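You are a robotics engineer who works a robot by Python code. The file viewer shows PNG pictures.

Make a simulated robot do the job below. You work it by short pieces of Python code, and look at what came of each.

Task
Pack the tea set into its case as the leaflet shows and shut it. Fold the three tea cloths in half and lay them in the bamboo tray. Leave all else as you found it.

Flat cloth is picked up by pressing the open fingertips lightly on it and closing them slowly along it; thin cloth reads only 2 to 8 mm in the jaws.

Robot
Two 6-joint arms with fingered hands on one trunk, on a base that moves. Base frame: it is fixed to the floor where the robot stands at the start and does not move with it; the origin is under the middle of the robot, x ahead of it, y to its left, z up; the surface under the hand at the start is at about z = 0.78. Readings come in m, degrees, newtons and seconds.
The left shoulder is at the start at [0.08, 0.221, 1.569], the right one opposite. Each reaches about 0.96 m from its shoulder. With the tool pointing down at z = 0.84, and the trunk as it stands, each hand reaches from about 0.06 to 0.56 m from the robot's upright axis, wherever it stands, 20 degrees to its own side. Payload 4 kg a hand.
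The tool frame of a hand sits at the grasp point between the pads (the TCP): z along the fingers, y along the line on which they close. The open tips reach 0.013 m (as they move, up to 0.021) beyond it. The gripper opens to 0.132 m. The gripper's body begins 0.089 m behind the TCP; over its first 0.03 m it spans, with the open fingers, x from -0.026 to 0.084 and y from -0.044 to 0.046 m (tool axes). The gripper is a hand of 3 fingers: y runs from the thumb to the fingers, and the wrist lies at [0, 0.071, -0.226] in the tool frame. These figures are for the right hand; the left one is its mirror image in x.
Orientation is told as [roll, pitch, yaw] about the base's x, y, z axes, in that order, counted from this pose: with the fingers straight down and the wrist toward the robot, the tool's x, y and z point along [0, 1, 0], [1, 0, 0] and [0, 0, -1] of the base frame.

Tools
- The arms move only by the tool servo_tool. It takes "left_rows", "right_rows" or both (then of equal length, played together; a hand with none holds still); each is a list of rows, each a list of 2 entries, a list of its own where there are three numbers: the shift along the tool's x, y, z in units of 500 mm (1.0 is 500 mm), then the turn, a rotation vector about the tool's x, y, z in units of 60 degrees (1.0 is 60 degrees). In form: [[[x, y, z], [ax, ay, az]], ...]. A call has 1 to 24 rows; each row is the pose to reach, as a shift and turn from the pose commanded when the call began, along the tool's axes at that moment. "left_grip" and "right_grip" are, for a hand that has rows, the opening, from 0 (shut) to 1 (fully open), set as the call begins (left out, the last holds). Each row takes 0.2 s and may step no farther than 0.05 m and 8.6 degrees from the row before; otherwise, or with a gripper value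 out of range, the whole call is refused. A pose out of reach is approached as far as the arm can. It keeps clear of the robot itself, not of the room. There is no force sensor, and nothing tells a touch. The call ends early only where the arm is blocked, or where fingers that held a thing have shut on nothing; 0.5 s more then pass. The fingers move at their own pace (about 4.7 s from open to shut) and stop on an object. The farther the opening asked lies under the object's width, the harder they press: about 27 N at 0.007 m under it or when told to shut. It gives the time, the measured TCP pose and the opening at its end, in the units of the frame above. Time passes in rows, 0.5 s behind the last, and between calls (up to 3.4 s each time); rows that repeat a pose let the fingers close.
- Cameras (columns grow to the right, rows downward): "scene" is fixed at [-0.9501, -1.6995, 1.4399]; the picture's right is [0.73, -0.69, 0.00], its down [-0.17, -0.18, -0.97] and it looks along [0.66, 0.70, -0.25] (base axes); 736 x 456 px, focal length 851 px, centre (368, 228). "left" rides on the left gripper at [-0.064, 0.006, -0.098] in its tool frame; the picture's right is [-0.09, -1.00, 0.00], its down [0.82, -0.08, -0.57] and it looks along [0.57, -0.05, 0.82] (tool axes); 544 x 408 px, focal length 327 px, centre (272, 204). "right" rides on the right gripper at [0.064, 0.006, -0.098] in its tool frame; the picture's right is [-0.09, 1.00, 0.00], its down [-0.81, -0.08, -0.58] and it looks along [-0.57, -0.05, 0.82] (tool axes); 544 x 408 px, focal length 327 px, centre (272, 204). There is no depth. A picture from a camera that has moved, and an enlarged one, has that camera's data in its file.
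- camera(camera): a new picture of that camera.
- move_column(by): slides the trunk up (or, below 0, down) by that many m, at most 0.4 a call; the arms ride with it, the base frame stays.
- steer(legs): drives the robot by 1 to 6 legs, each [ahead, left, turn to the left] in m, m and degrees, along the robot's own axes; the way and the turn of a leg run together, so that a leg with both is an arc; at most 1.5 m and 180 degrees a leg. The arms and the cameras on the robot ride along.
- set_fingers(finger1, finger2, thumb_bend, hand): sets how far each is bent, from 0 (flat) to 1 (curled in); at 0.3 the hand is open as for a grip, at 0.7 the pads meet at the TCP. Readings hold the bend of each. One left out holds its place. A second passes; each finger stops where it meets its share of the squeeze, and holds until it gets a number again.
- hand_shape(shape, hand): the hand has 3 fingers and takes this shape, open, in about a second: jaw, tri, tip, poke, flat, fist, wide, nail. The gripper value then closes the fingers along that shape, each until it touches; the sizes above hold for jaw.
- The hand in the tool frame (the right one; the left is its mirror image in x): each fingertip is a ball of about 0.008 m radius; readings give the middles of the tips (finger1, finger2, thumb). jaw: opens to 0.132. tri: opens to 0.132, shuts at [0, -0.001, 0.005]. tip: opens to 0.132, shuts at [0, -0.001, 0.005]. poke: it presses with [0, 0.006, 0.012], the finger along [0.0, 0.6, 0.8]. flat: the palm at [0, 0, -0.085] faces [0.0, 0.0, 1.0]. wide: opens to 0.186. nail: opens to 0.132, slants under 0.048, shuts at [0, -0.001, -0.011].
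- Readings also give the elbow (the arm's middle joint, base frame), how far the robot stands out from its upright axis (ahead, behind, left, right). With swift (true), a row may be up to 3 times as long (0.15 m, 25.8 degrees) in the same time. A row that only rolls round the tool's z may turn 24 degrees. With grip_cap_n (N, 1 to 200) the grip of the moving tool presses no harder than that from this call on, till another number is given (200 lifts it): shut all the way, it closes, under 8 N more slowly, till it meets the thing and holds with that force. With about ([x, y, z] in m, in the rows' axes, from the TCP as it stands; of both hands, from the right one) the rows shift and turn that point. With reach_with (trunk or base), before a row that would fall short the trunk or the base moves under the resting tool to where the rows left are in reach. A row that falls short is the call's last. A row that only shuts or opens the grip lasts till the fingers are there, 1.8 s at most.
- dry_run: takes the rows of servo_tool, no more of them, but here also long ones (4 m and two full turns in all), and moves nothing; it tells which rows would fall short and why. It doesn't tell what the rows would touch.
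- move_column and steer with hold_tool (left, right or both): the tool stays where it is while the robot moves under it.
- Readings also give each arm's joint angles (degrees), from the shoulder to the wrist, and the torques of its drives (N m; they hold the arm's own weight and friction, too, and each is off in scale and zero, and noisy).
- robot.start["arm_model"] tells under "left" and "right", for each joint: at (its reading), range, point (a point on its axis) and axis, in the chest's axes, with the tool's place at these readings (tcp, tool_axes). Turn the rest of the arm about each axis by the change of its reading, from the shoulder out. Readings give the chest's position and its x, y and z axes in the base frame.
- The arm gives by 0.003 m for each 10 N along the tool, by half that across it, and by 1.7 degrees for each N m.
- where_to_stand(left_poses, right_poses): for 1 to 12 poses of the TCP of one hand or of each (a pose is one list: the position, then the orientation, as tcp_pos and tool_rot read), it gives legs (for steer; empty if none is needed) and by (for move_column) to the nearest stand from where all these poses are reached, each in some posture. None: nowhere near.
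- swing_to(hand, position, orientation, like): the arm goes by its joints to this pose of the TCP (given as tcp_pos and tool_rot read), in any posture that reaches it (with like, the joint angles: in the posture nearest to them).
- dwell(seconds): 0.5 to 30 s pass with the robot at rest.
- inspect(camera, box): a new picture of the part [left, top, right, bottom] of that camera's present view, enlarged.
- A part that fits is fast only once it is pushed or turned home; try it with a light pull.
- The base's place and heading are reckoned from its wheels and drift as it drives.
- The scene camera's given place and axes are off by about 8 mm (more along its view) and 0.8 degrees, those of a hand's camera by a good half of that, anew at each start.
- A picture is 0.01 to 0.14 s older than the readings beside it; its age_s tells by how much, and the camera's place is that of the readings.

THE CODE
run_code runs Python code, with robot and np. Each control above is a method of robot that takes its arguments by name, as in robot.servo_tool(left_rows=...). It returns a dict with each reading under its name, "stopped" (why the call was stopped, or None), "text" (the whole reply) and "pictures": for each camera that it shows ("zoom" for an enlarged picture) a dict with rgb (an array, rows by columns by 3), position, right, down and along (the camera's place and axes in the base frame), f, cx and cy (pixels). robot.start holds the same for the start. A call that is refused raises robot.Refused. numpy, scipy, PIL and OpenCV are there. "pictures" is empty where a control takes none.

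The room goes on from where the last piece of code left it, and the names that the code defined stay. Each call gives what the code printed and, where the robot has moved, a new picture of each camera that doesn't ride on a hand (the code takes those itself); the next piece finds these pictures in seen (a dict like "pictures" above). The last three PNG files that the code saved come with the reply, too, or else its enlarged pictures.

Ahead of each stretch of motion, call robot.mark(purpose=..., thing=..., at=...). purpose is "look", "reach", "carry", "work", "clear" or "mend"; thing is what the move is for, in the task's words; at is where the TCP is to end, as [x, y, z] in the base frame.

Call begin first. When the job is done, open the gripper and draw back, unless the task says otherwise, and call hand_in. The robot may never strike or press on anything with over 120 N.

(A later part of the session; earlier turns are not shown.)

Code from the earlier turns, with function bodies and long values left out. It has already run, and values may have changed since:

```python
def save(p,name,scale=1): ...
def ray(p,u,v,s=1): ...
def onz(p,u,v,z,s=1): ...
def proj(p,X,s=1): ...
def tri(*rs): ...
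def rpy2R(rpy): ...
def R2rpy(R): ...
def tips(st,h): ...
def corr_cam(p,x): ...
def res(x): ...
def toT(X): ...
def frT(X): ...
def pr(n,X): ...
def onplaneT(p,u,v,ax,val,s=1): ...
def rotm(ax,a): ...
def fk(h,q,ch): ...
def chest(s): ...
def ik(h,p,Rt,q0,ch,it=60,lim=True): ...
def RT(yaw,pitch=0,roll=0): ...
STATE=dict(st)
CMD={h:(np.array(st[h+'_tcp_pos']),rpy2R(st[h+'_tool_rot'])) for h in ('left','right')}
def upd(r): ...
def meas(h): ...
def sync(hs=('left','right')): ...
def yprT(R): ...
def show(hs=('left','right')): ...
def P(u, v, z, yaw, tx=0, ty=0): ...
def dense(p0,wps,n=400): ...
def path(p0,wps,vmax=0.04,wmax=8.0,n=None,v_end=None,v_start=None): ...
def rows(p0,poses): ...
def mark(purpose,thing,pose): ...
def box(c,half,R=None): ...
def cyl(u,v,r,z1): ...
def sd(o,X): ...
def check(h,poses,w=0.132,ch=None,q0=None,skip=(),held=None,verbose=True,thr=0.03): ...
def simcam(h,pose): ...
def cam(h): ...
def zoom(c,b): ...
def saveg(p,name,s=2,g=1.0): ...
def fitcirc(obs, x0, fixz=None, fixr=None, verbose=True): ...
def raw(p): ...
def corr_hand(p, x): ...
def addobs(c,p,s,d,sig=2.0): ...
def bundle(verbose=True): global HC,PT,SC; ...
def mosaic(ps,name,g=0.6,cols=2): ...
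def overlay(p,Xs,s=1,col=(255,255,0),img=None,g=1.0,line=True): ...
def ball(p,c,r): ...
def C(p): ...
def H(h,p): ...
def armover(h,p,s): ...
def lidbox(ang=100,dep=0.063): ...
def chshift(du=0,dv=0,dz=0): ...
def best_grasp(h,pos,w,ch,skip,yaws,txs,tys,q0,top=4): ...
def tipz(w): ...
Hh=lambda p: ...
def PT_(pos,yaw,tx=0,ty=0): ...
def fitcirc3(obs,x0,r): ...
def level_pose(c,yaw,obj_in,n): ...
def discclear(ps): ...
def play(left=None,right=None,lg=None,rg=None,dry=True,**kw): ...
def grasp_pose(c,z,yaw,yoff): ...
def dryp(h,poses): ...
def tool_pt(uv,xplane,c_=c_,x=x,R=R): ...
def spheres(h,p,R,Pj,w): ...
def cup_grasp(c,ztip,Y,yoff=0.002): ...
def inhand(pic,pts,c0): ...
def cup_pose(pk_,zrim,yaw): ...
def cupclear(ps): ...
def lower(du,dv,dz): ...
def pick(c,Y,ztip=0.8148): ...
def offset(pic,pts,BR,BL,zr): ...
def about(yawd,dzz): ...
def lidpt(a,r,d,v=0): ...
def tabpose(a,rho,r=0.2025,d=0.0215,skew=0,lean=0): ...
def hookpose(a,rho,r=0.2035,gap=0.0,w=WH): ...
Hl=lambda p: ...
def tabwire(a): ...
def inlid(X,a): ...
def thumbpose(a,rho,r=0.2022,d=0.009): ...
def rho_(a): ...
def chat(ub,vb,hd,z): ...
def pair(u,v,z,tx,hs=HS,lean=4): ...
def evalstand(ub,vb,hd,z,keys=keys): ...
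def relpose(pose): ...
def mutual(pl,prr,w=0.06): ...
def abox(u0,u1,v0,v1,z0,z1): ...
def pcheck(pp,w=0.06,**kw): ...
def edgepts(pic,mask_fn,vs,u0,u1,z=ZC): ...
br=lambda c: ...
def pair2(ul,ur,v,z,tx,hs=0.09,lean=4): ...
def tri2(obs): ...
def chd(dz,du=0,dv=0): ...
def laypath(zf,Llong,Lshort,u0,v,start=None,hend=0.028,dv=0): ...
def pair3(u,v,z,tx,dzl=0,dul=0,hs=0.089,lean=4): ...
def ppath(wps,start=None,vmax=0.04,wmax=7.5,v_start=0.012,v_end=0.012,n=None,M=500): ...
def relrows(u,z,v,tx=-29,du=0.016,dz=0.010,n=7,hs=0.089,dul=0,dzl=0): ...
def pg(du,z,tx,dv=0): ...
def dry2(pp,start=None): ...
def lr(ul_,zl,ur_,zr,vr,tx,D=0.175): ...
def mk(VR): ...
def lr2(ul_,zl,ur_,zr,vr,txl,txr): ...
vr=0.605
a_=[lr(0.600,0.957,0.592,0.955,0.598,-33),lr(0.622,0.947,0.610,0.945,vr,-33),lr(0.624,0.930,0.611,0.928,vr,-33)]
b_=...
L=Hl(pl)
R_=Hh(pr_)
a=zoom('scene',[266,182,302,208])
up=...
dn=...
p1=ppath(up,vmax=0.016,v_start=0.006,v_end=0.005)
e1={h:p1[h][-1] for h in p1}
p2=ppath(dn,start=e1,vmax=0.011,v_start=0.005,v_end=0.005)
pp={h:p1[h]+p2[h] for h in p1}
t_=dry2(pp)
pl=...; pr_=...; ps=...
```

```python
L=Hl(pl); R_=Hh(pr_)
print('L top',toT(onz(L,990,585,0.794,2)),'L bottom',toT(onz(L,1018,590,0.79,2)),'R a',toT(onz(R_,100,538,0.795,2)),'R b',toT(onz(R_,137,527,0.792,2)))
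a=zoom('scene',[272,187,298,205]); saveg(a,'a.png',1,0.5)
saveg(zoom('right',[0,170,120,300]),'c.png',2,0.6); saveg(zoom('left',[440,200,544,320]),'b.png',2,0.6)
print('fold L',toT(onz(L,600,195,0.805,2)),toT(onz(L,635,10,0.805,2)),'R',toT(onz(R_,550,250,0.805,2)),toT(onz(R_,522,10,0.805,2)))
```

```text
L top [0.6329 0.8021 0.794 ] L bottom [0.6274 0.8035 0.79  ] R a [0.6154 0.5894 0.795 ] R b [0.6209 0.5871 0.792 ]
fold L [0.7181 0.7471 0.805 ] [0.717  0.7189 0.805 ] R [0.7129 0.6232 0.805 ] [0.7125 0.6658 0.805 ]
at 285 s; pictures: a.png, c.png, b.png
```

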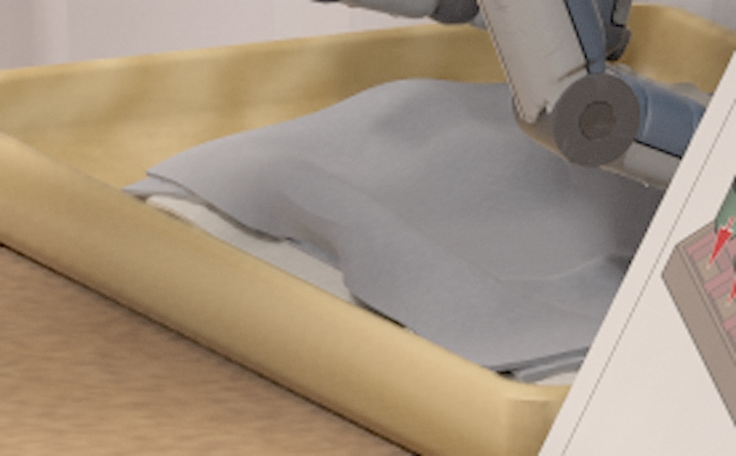

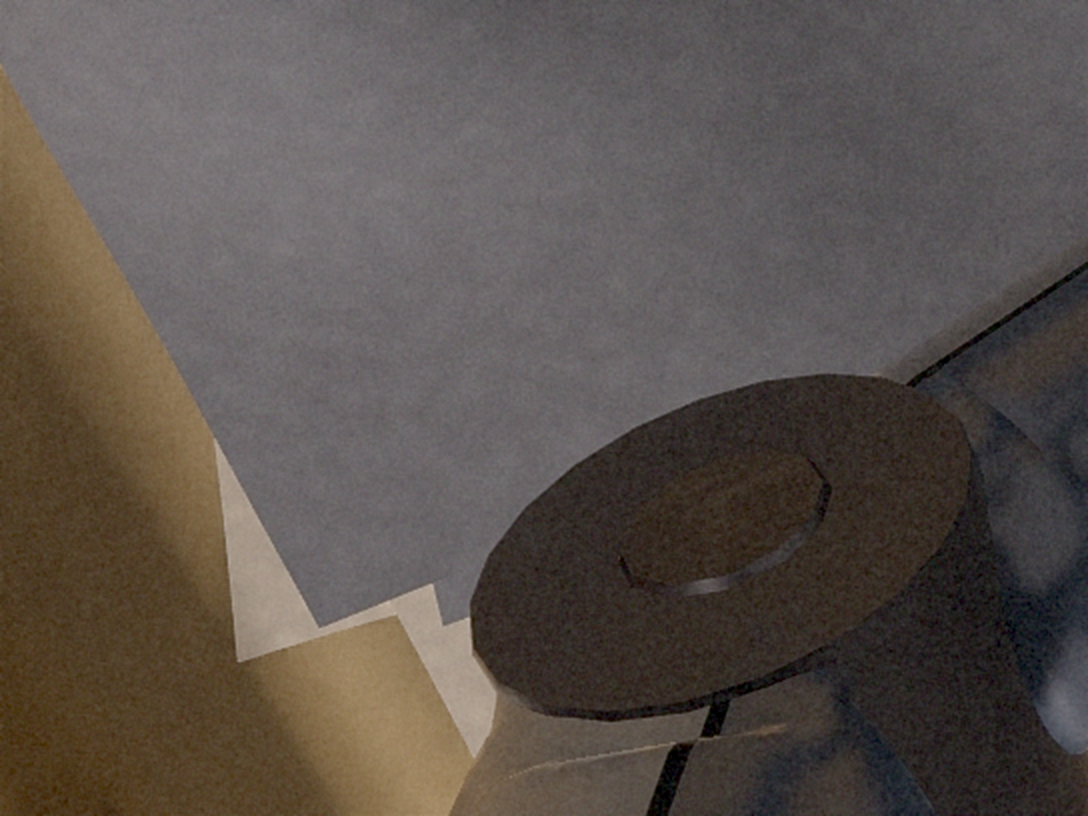

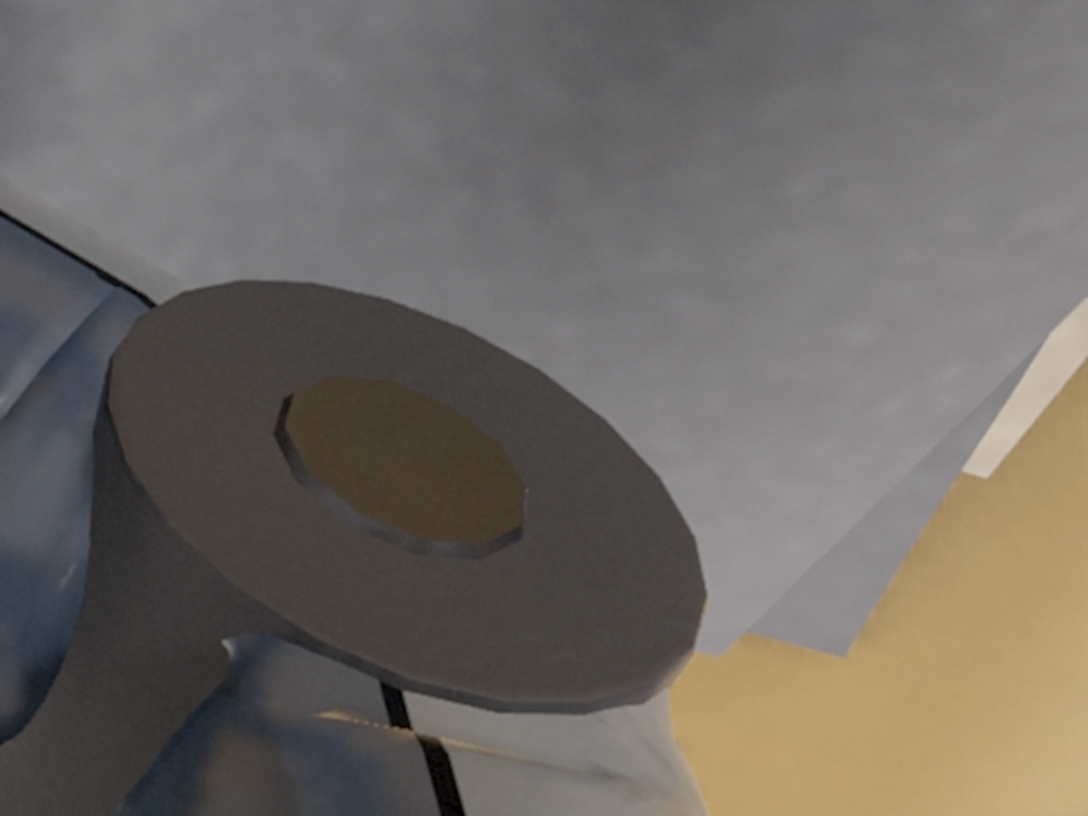

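```python
pp=ppath([lr(0.720,0.8235,0.708,0.823,vr,-29)],vmax=0.006,v_start=0.004,v_end=0.004)
ss=np.array([0.06,0.16,0.3,0.45,0.6,0.75,0.9,1.0])
gs=[dict(left=P(0.720+0.018*s,toT(pp['left'][-1][0])[1],0.8235+0.014*s,0,-29-2*s,-4),right=P(0.708+0.028*s,vr,0.823+0.014*s,0,-29-2*s,4)) for s in ss]
p2={h:[x[h] for x in gs] for h in pp}
pcheck({h:pp[h]+p2[h] for h in pp},0.038); t_=dry2({h:pp[h]+p2[h] for h in pp}); print(t_)
if 'every row' in t_:
    mark('carry','grey tea cloth',pp['left'][-1])
    r=play(left=pp['left'],right=pp['right'])
    mark('clear','grey tea cloth',p2['left'][-1])
    r=play(left=p2['left'],right=p2['right'],lg=0.036/0.132,rg=0.038/0.132)
    show()
    pl=cam('left'); pr_=cam('right'); ps=zoom('scene',[262,174,312,208])
    saveg(pl,'l47.png',2,0.6); saveg(pr_,'r87.png',2,0.6); saveg(ps,'s87.png',1,0.6)
```

```text
left 11 rows, ik err 0.0001 qmin [ 13.  10.   0.  68.   1. -90. -15.] qmax [ 14.  12.   0.  68.   1. -90. -14.] qend [ 13.  12.   0.  68.   1. -90. -14.] 
   {'wall': (0.015, 'finger', 10), 'table': (0.0176, 'thumb', 2), 'tr_floor': (0.0116, 'thumb', 2)}
right 11 rows, ik err 0.0002 qmin [-40.  30.   0.  30.   9. -74.  33.] qmax [-38.  36.   0.  38.  10. -71.  35.] qend [-38.  36.   0.  30.   9. -71.  33.] 
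   {'wall': (0.017, 'finger', 10), 'table': (0.0171, 'thumb', 2), 'tr_floor': (0.0111, 'thumb', 2)}
arm to arm (0.014, 8, 'cam', 'cam')
every row is in reach
left T [0.7364 0.779  0.8376] ypr [  1.4 -30.9  -4.5] w 0.036 q [13.5, 11.0, 0.0, 69.5, 1.4, -90.0, -14.6] cmd-meas mm [ 1.6  0.6 -0.1]
right T [0.7352 0.6066 0.8374] ypr [ -1.  -30.9   4.1] w 0.0389 q [-38.5, 35.3, 0.0, 31.1, 8.7, -71.6, 33.8] cmd-meas mm [ 0.8 -1.6 -0.4]
t 288.4 stopped None chest [0.2903, 0.4139, 1.5239]
at 288 s; pictures: scene, l47.png, r87.png, s87.png
```

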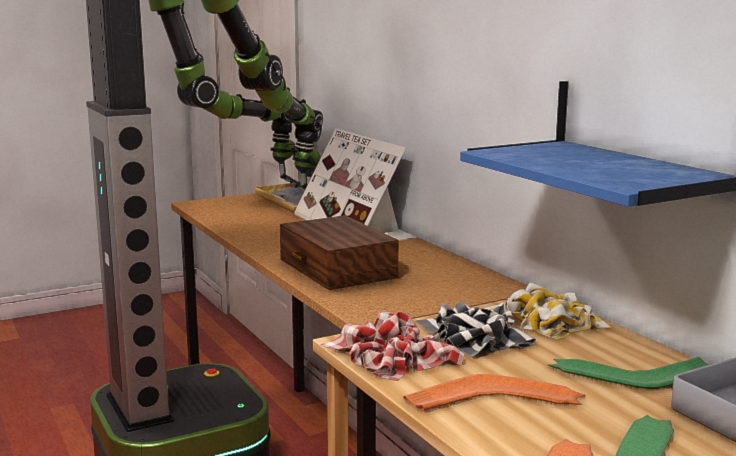

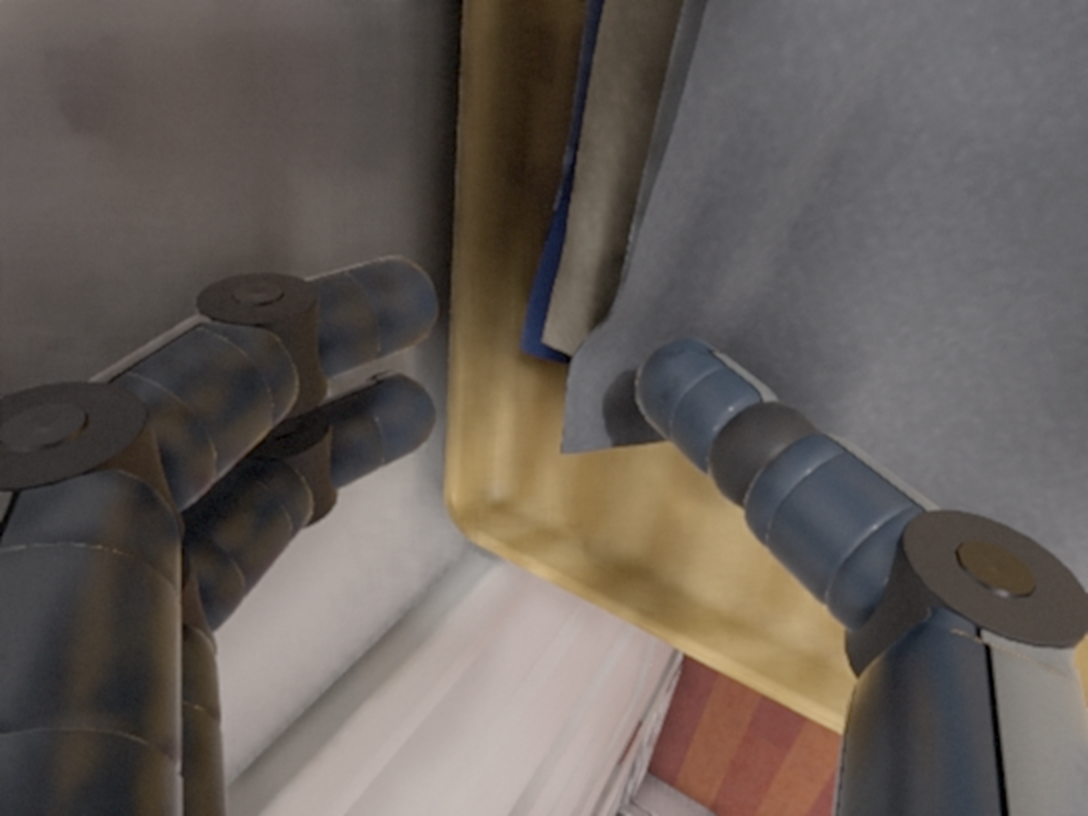

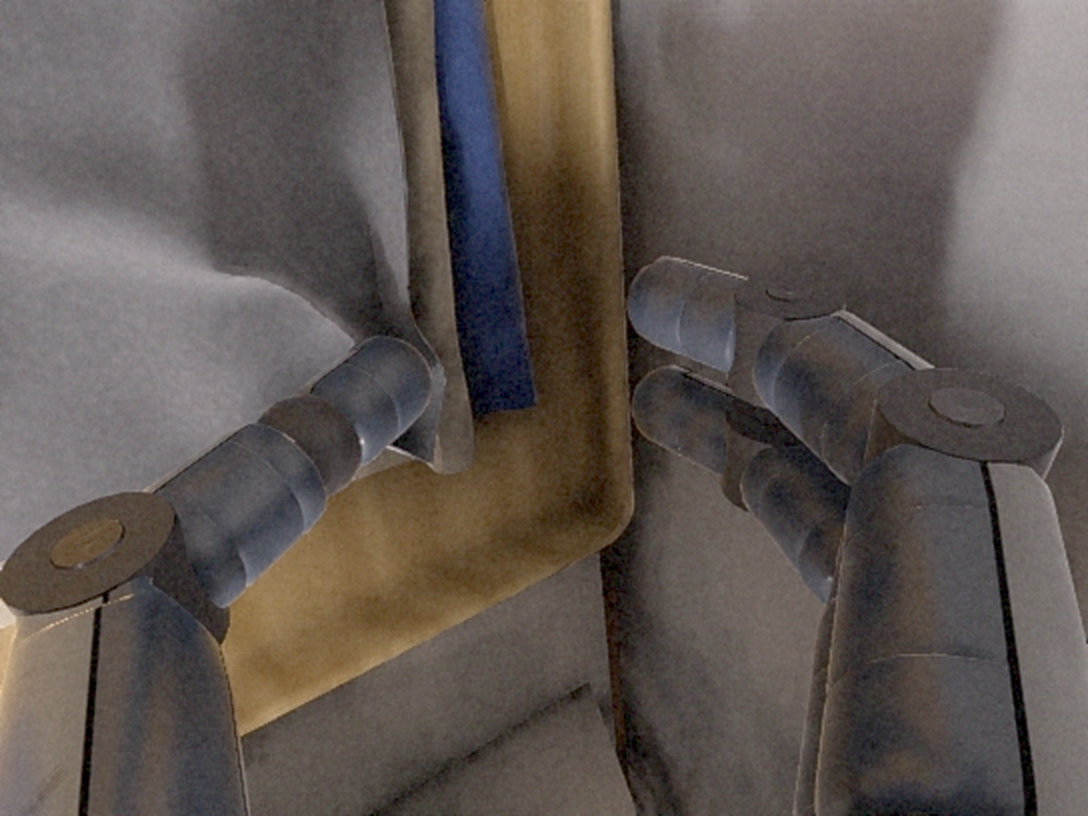

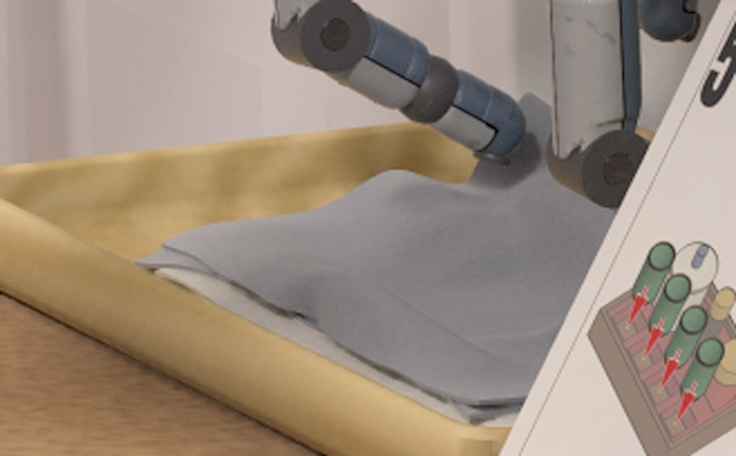

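```python
L=Hl(pl); R_=Hh(pr_)
print('peak',tri2([(L,562,452,2),(ps,530,95,1)]))
for v in (0.79,0.80):
    for x,y in ((398,172),(160,245)):
        o,d=ray(ps,x,y,1); oT,dT=toT(o),toT(d); print((x,y),v,oT+dT*(v-oT[1])/dT[1])
for z in (0.81,0.82): print(z,'fold',toT(onz(L,625,270,z,2)),toT(onz(L,690,5,z,2)),toT(onz(R_,385,5,z,2)),toT(onz(R_,408,280,z,2)),toT(onz(R_,435,465,z,2)))
print(toT(tips(STATE,'left')),toT(tips(STATE,'right')))
saveg(zoom('right',[90,90,270,260]),'a.png',2,0.5); saveg(zoom('scene',[284,176,308,196]),'b.png',1,0.55)
```

```text
peak (array([0.7377, 0.8018, 0.8194]), [0.0002, 0.0002])
(398, 172) 0.79 [0.6945 0.79   0.8053]
(160, 245) 0.79 [0.6272 0.79   0.7928]
(398, 172) 0.8 [0.6989 0.8    0.8029]
(160, 245) 0.8 [0.6313 0.8    0.7904]
0.81 fold [0.7345 0.7623 0.81  ] [0.7319 0.7182 0.81  ] [0.731  0.6689 0.81  ] [0.7245 0.6228 0.81  ] [0.721  0.5788 0.81  ]
0.82 fold [0.7306 0.7587 0.82  ] [0.7283 0.7184 0.82  ] [0.7275 0.6686 0.82  ] [0.7215 0.6263 0.82  ] [0.7183 0.5859 0.82  ]
[[0.7607 0.768  0.8474]
 [0.7613 0.7908 0.8457]
 [0.7149 0.7779 0.8206]] [[0.7605 0.618  0.8483]
 [0.7617 0.5948 0.8451]
 [0.7131 0.6072 0.819 ]]
at 288 s; pictures: a.png, b.png
```

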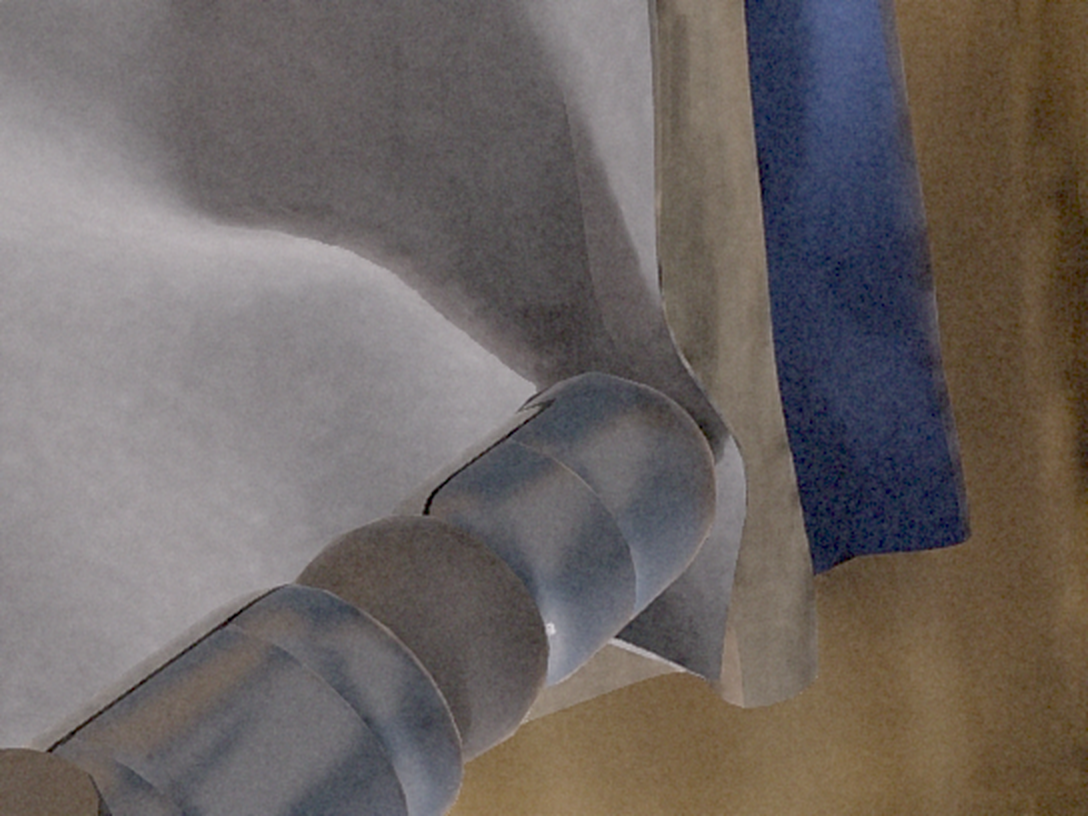

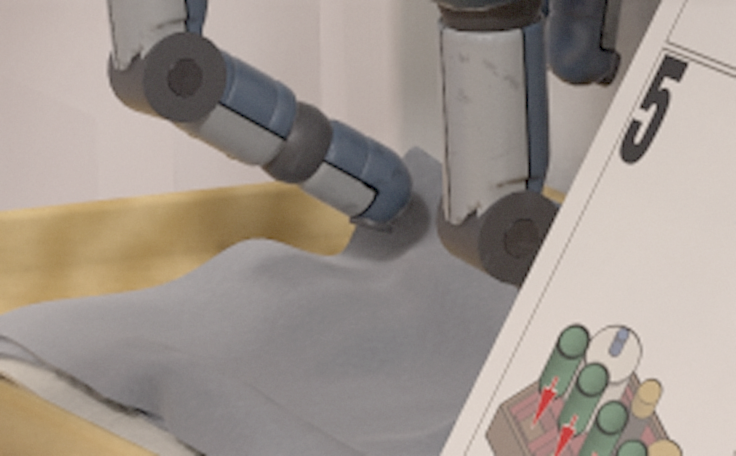

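```python
vl_=toT(CMD['left'][0])[1]
def two(ul_,vl,ur_,vr_,z,tx): return dict(left=P(ul_,vl,z,0,tx,-4),right=P(ur_,vr_,z,0,tx,4))
pp=ppath([two(0.735,vl_,0.733,vr,0.862,-31),two(0.69,vl_+0.003,0.69,vr-0.003,0.905,-32),two(0.56,0.78,0.56,0.56,0.945,-32)],vmax=0.03,v_start=0.006,v_end=0.008)
check('left',pp['left'][:3],0.055); check('right',pp['right'][:3],0.055); pcheck({h:pp[h][4:] for h in pp},0.132); t_=dry2(pp); print(t_)
if 'every row' in t_:
    mark('clear','tea cloths in the bamboo tray',pp['left'][-1])
    r=play(left=pp['left'],right=pp['right'],lg=1.0,rg=1.0)
    show()
    pl=cam('left'); pr_=cam('right'); ps=zoom('scene',[250,168,318,212])
    saveg(pl,'l48.png',2,0.7); saveg(pr_,'r88.png',2,0.6); saveg(ps,'s88.png',1,0.65)
```

```text
left 3 rows, ik err 0.0001 qmin [ 13.   6.   0.  71.   1. -99. -15.] qmax [ 14.  11.   0.  84.   1. -92. -14.] qend [ 14.   6.   0.  84.   1. -99. -15.] 
   {'wall': (0.0097, 'finger', 0)}
right 3 rows, ik err 0.0001 qmin [-40.  25.   0.  36.   8. -87.  34.] qmax [-38.  33.   0.  58.   9. -75.  37.] qend [-40.  25.   0.  58.   8. -87.  37.] 
   {'wall': (0.0117, 'finger', 0)}
left 6 rows, ik err 0.0002 qmin [  16.  -17.    0.   98.    0. -109.  -23.] qmax [  22.   -2.    0.  117.    1. -105.  -17.] qend [  22.  -17.    0.  117.    0. -108.  -23.] 
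   {}
right 6 rows, ik err 0.0002 qmin [ -49.    0.    0.   76.    8. -103.   42.] qmax [-43.  16.   0. 100.   9. -95.  49.] qend [ -49.    0.    0.  100.    9. -103.   49.] 
   {}
arm to arm (0.024, 0, 'cam', 'cam')
every row is in reach
left T [0.5587 0.7783 0.9452] ypr [  1.5 -31.8  -4.6] w 0.131 q [22.4, -17.4, 0.0, 117.0, 0.4, -108.5, -23.3] cmd-meas mm [ 1.3  1.7 -0.2]
right T [0.559  0.5607 0.9465] ypr [ -1.2 -31.8   4.6] w 0.1318 q [-49.6, 0.5, 0.0, 100.2, 8.8, -103.0, 49.7] cmd-meas mm [ 1.  -0.7 -1.5]
t 291.1 stopped None chest [0.2879, 0.4136, 1.5239]
at 291 s; pictures: scene, l48.png, r88.png, s88.png
```

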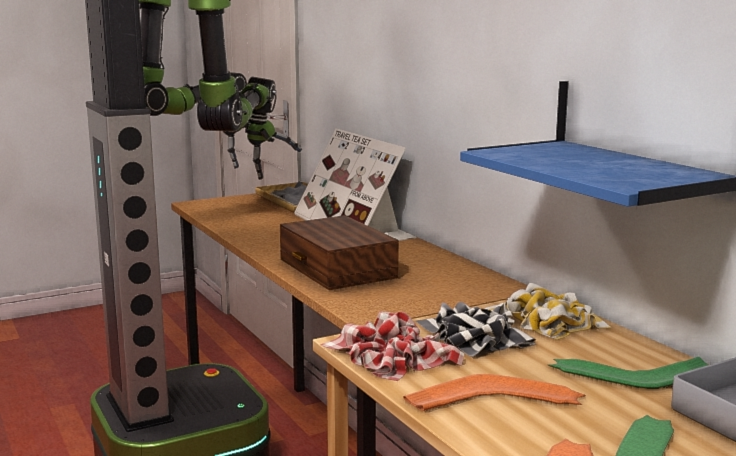

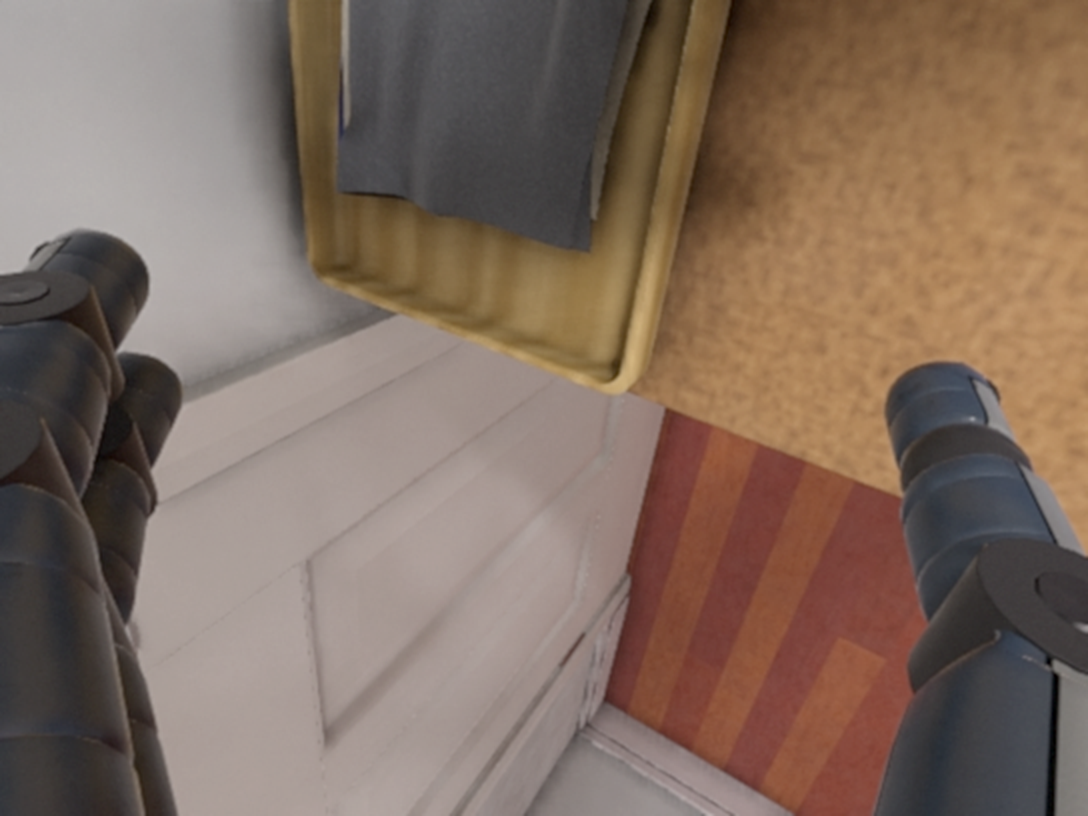

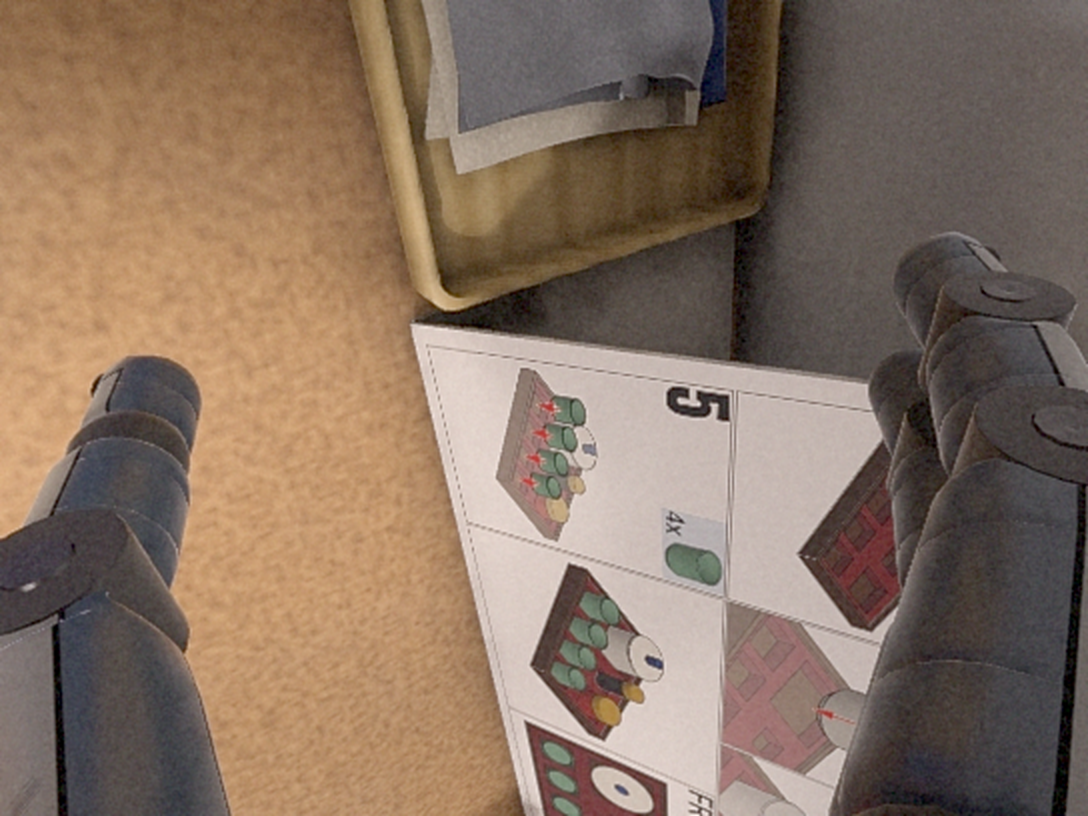

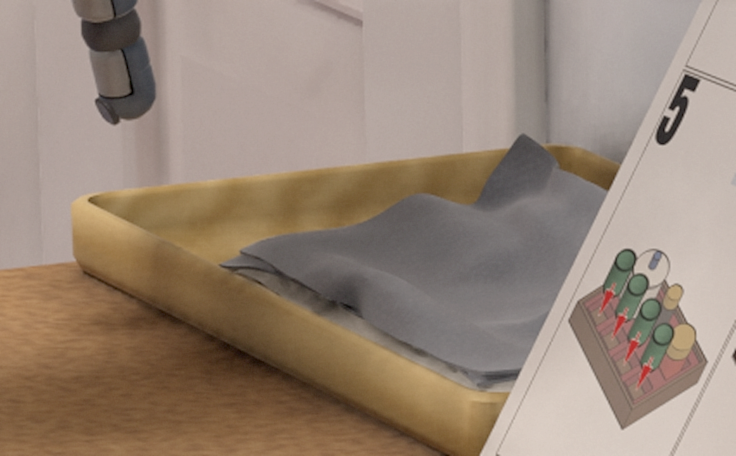

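```python
L=Hl(pl); R_=Hh(pr_)
print('grey L edge',toT(onz(L,589,251,0.79,2)),'L fold',toT(onz(L,339,192,0.819,2)),'mid fold',toT(onz(L,352,10,0.812,2)),'mid edge',toT(onz(L,627,10,0.797,2)))
print('grey R edge',toT(onz(R_,458,134,0.794,2)),'R fold',toT(onz(R_,699,88,0.813,2)),toT(onz(R_,710,10,0.812,2)))
print('tray corners',toT(onz(L,612,393,0.803,2)),toT(onz(R_,452,311,0.803,2)),'leaflet corner',toT(onz(R_,412,323,0.785,2)))
s0=np.asarray(robot.start['pictures']['scene']['rgb']); s1=np.asarray(robot.camera(camera='scene')['pictures']['scene']['rgb'])
from PIL import Image
Image.fromarray(np.vstack([s0,s1]).astype('uint8')).save('cmp.png')
saveg(zoom('scene',[265,200,420,298]),'case.png',1,0.7); saveg(zoom('right',[195,0,385,110]),'b.png',2,0.55)
```

```text
grey L edge [0.6261 0.8046 0.79  ] L fold [0.7395 0.8015 0.819 ] mid fold [0.7349 0.7304 0.812 ] mid edge [0.6225 0.7182 0.797 ]
grey R edge [0.6205 0.5836 0.794 ] R fold [0.7256 0.5849 0.813 ] [0.7321 0.6127 0.812 ]
tray corners [0.599  0.8568 0.803 ] [0.6008 0.5196 0.803 ] leaflet corner [0.5887 0.5125 0.785 ]
at 291 s; pictures: cmp.png, case.png, b.png
```

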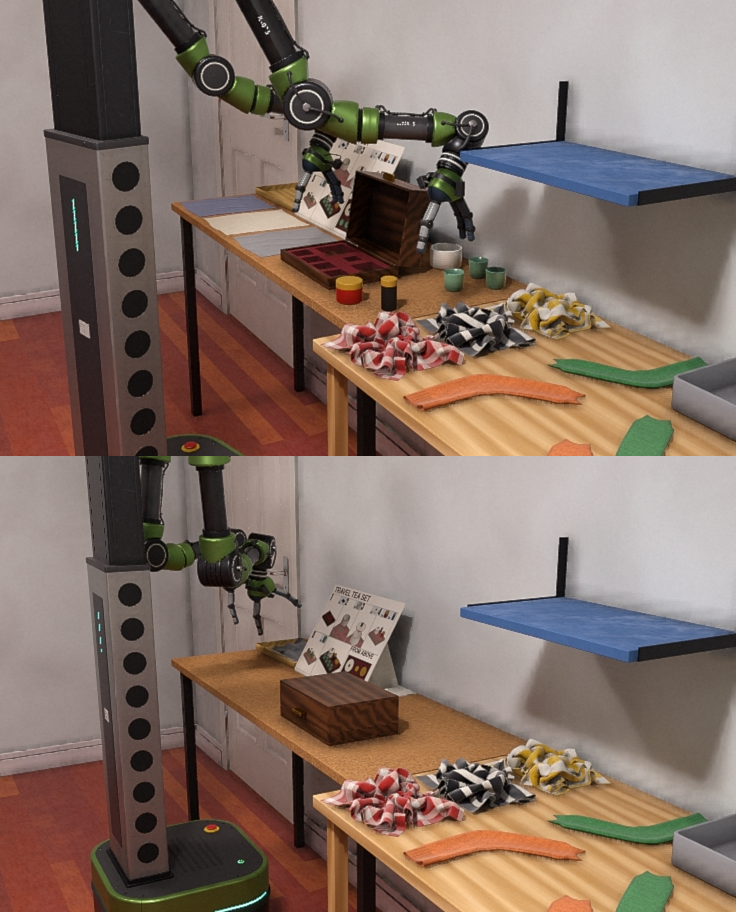

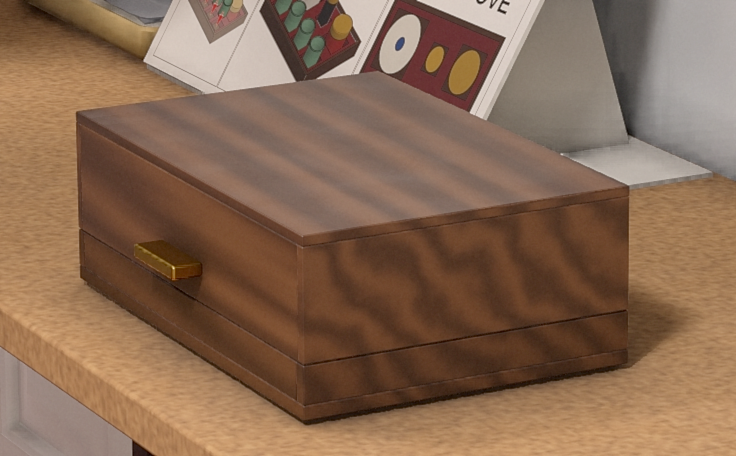

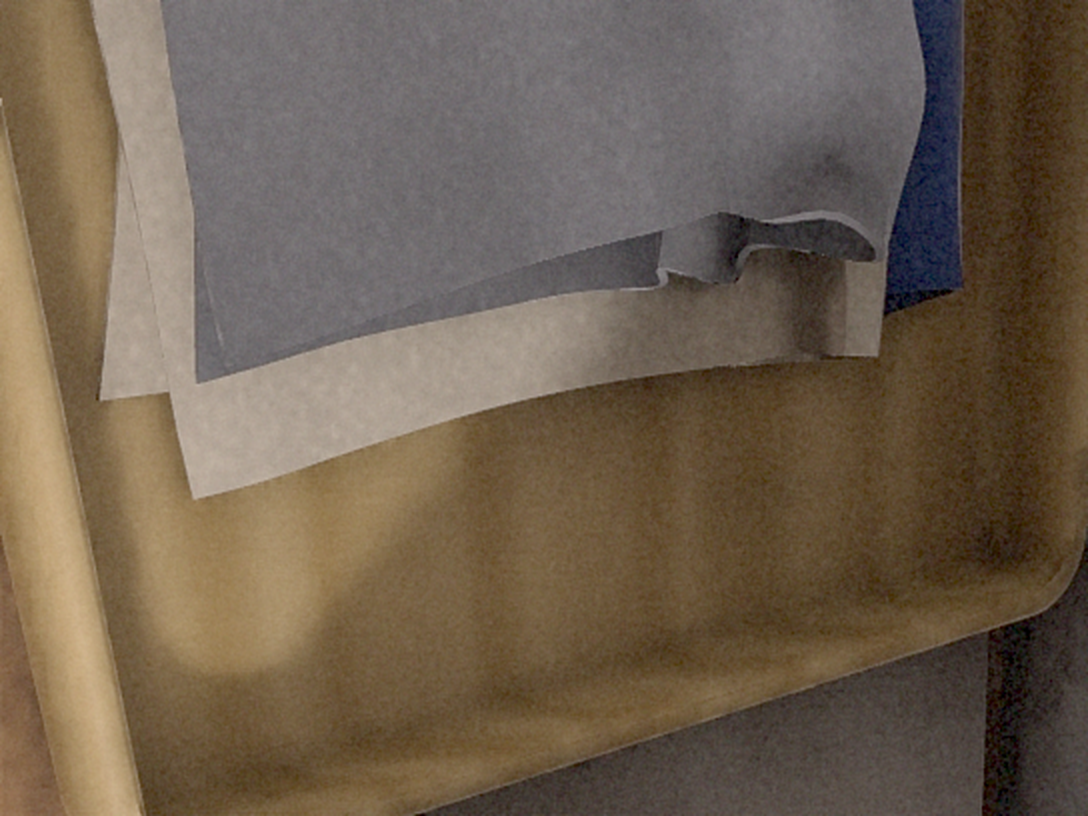

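Request:
hand_in()

```text
Handed in.
```

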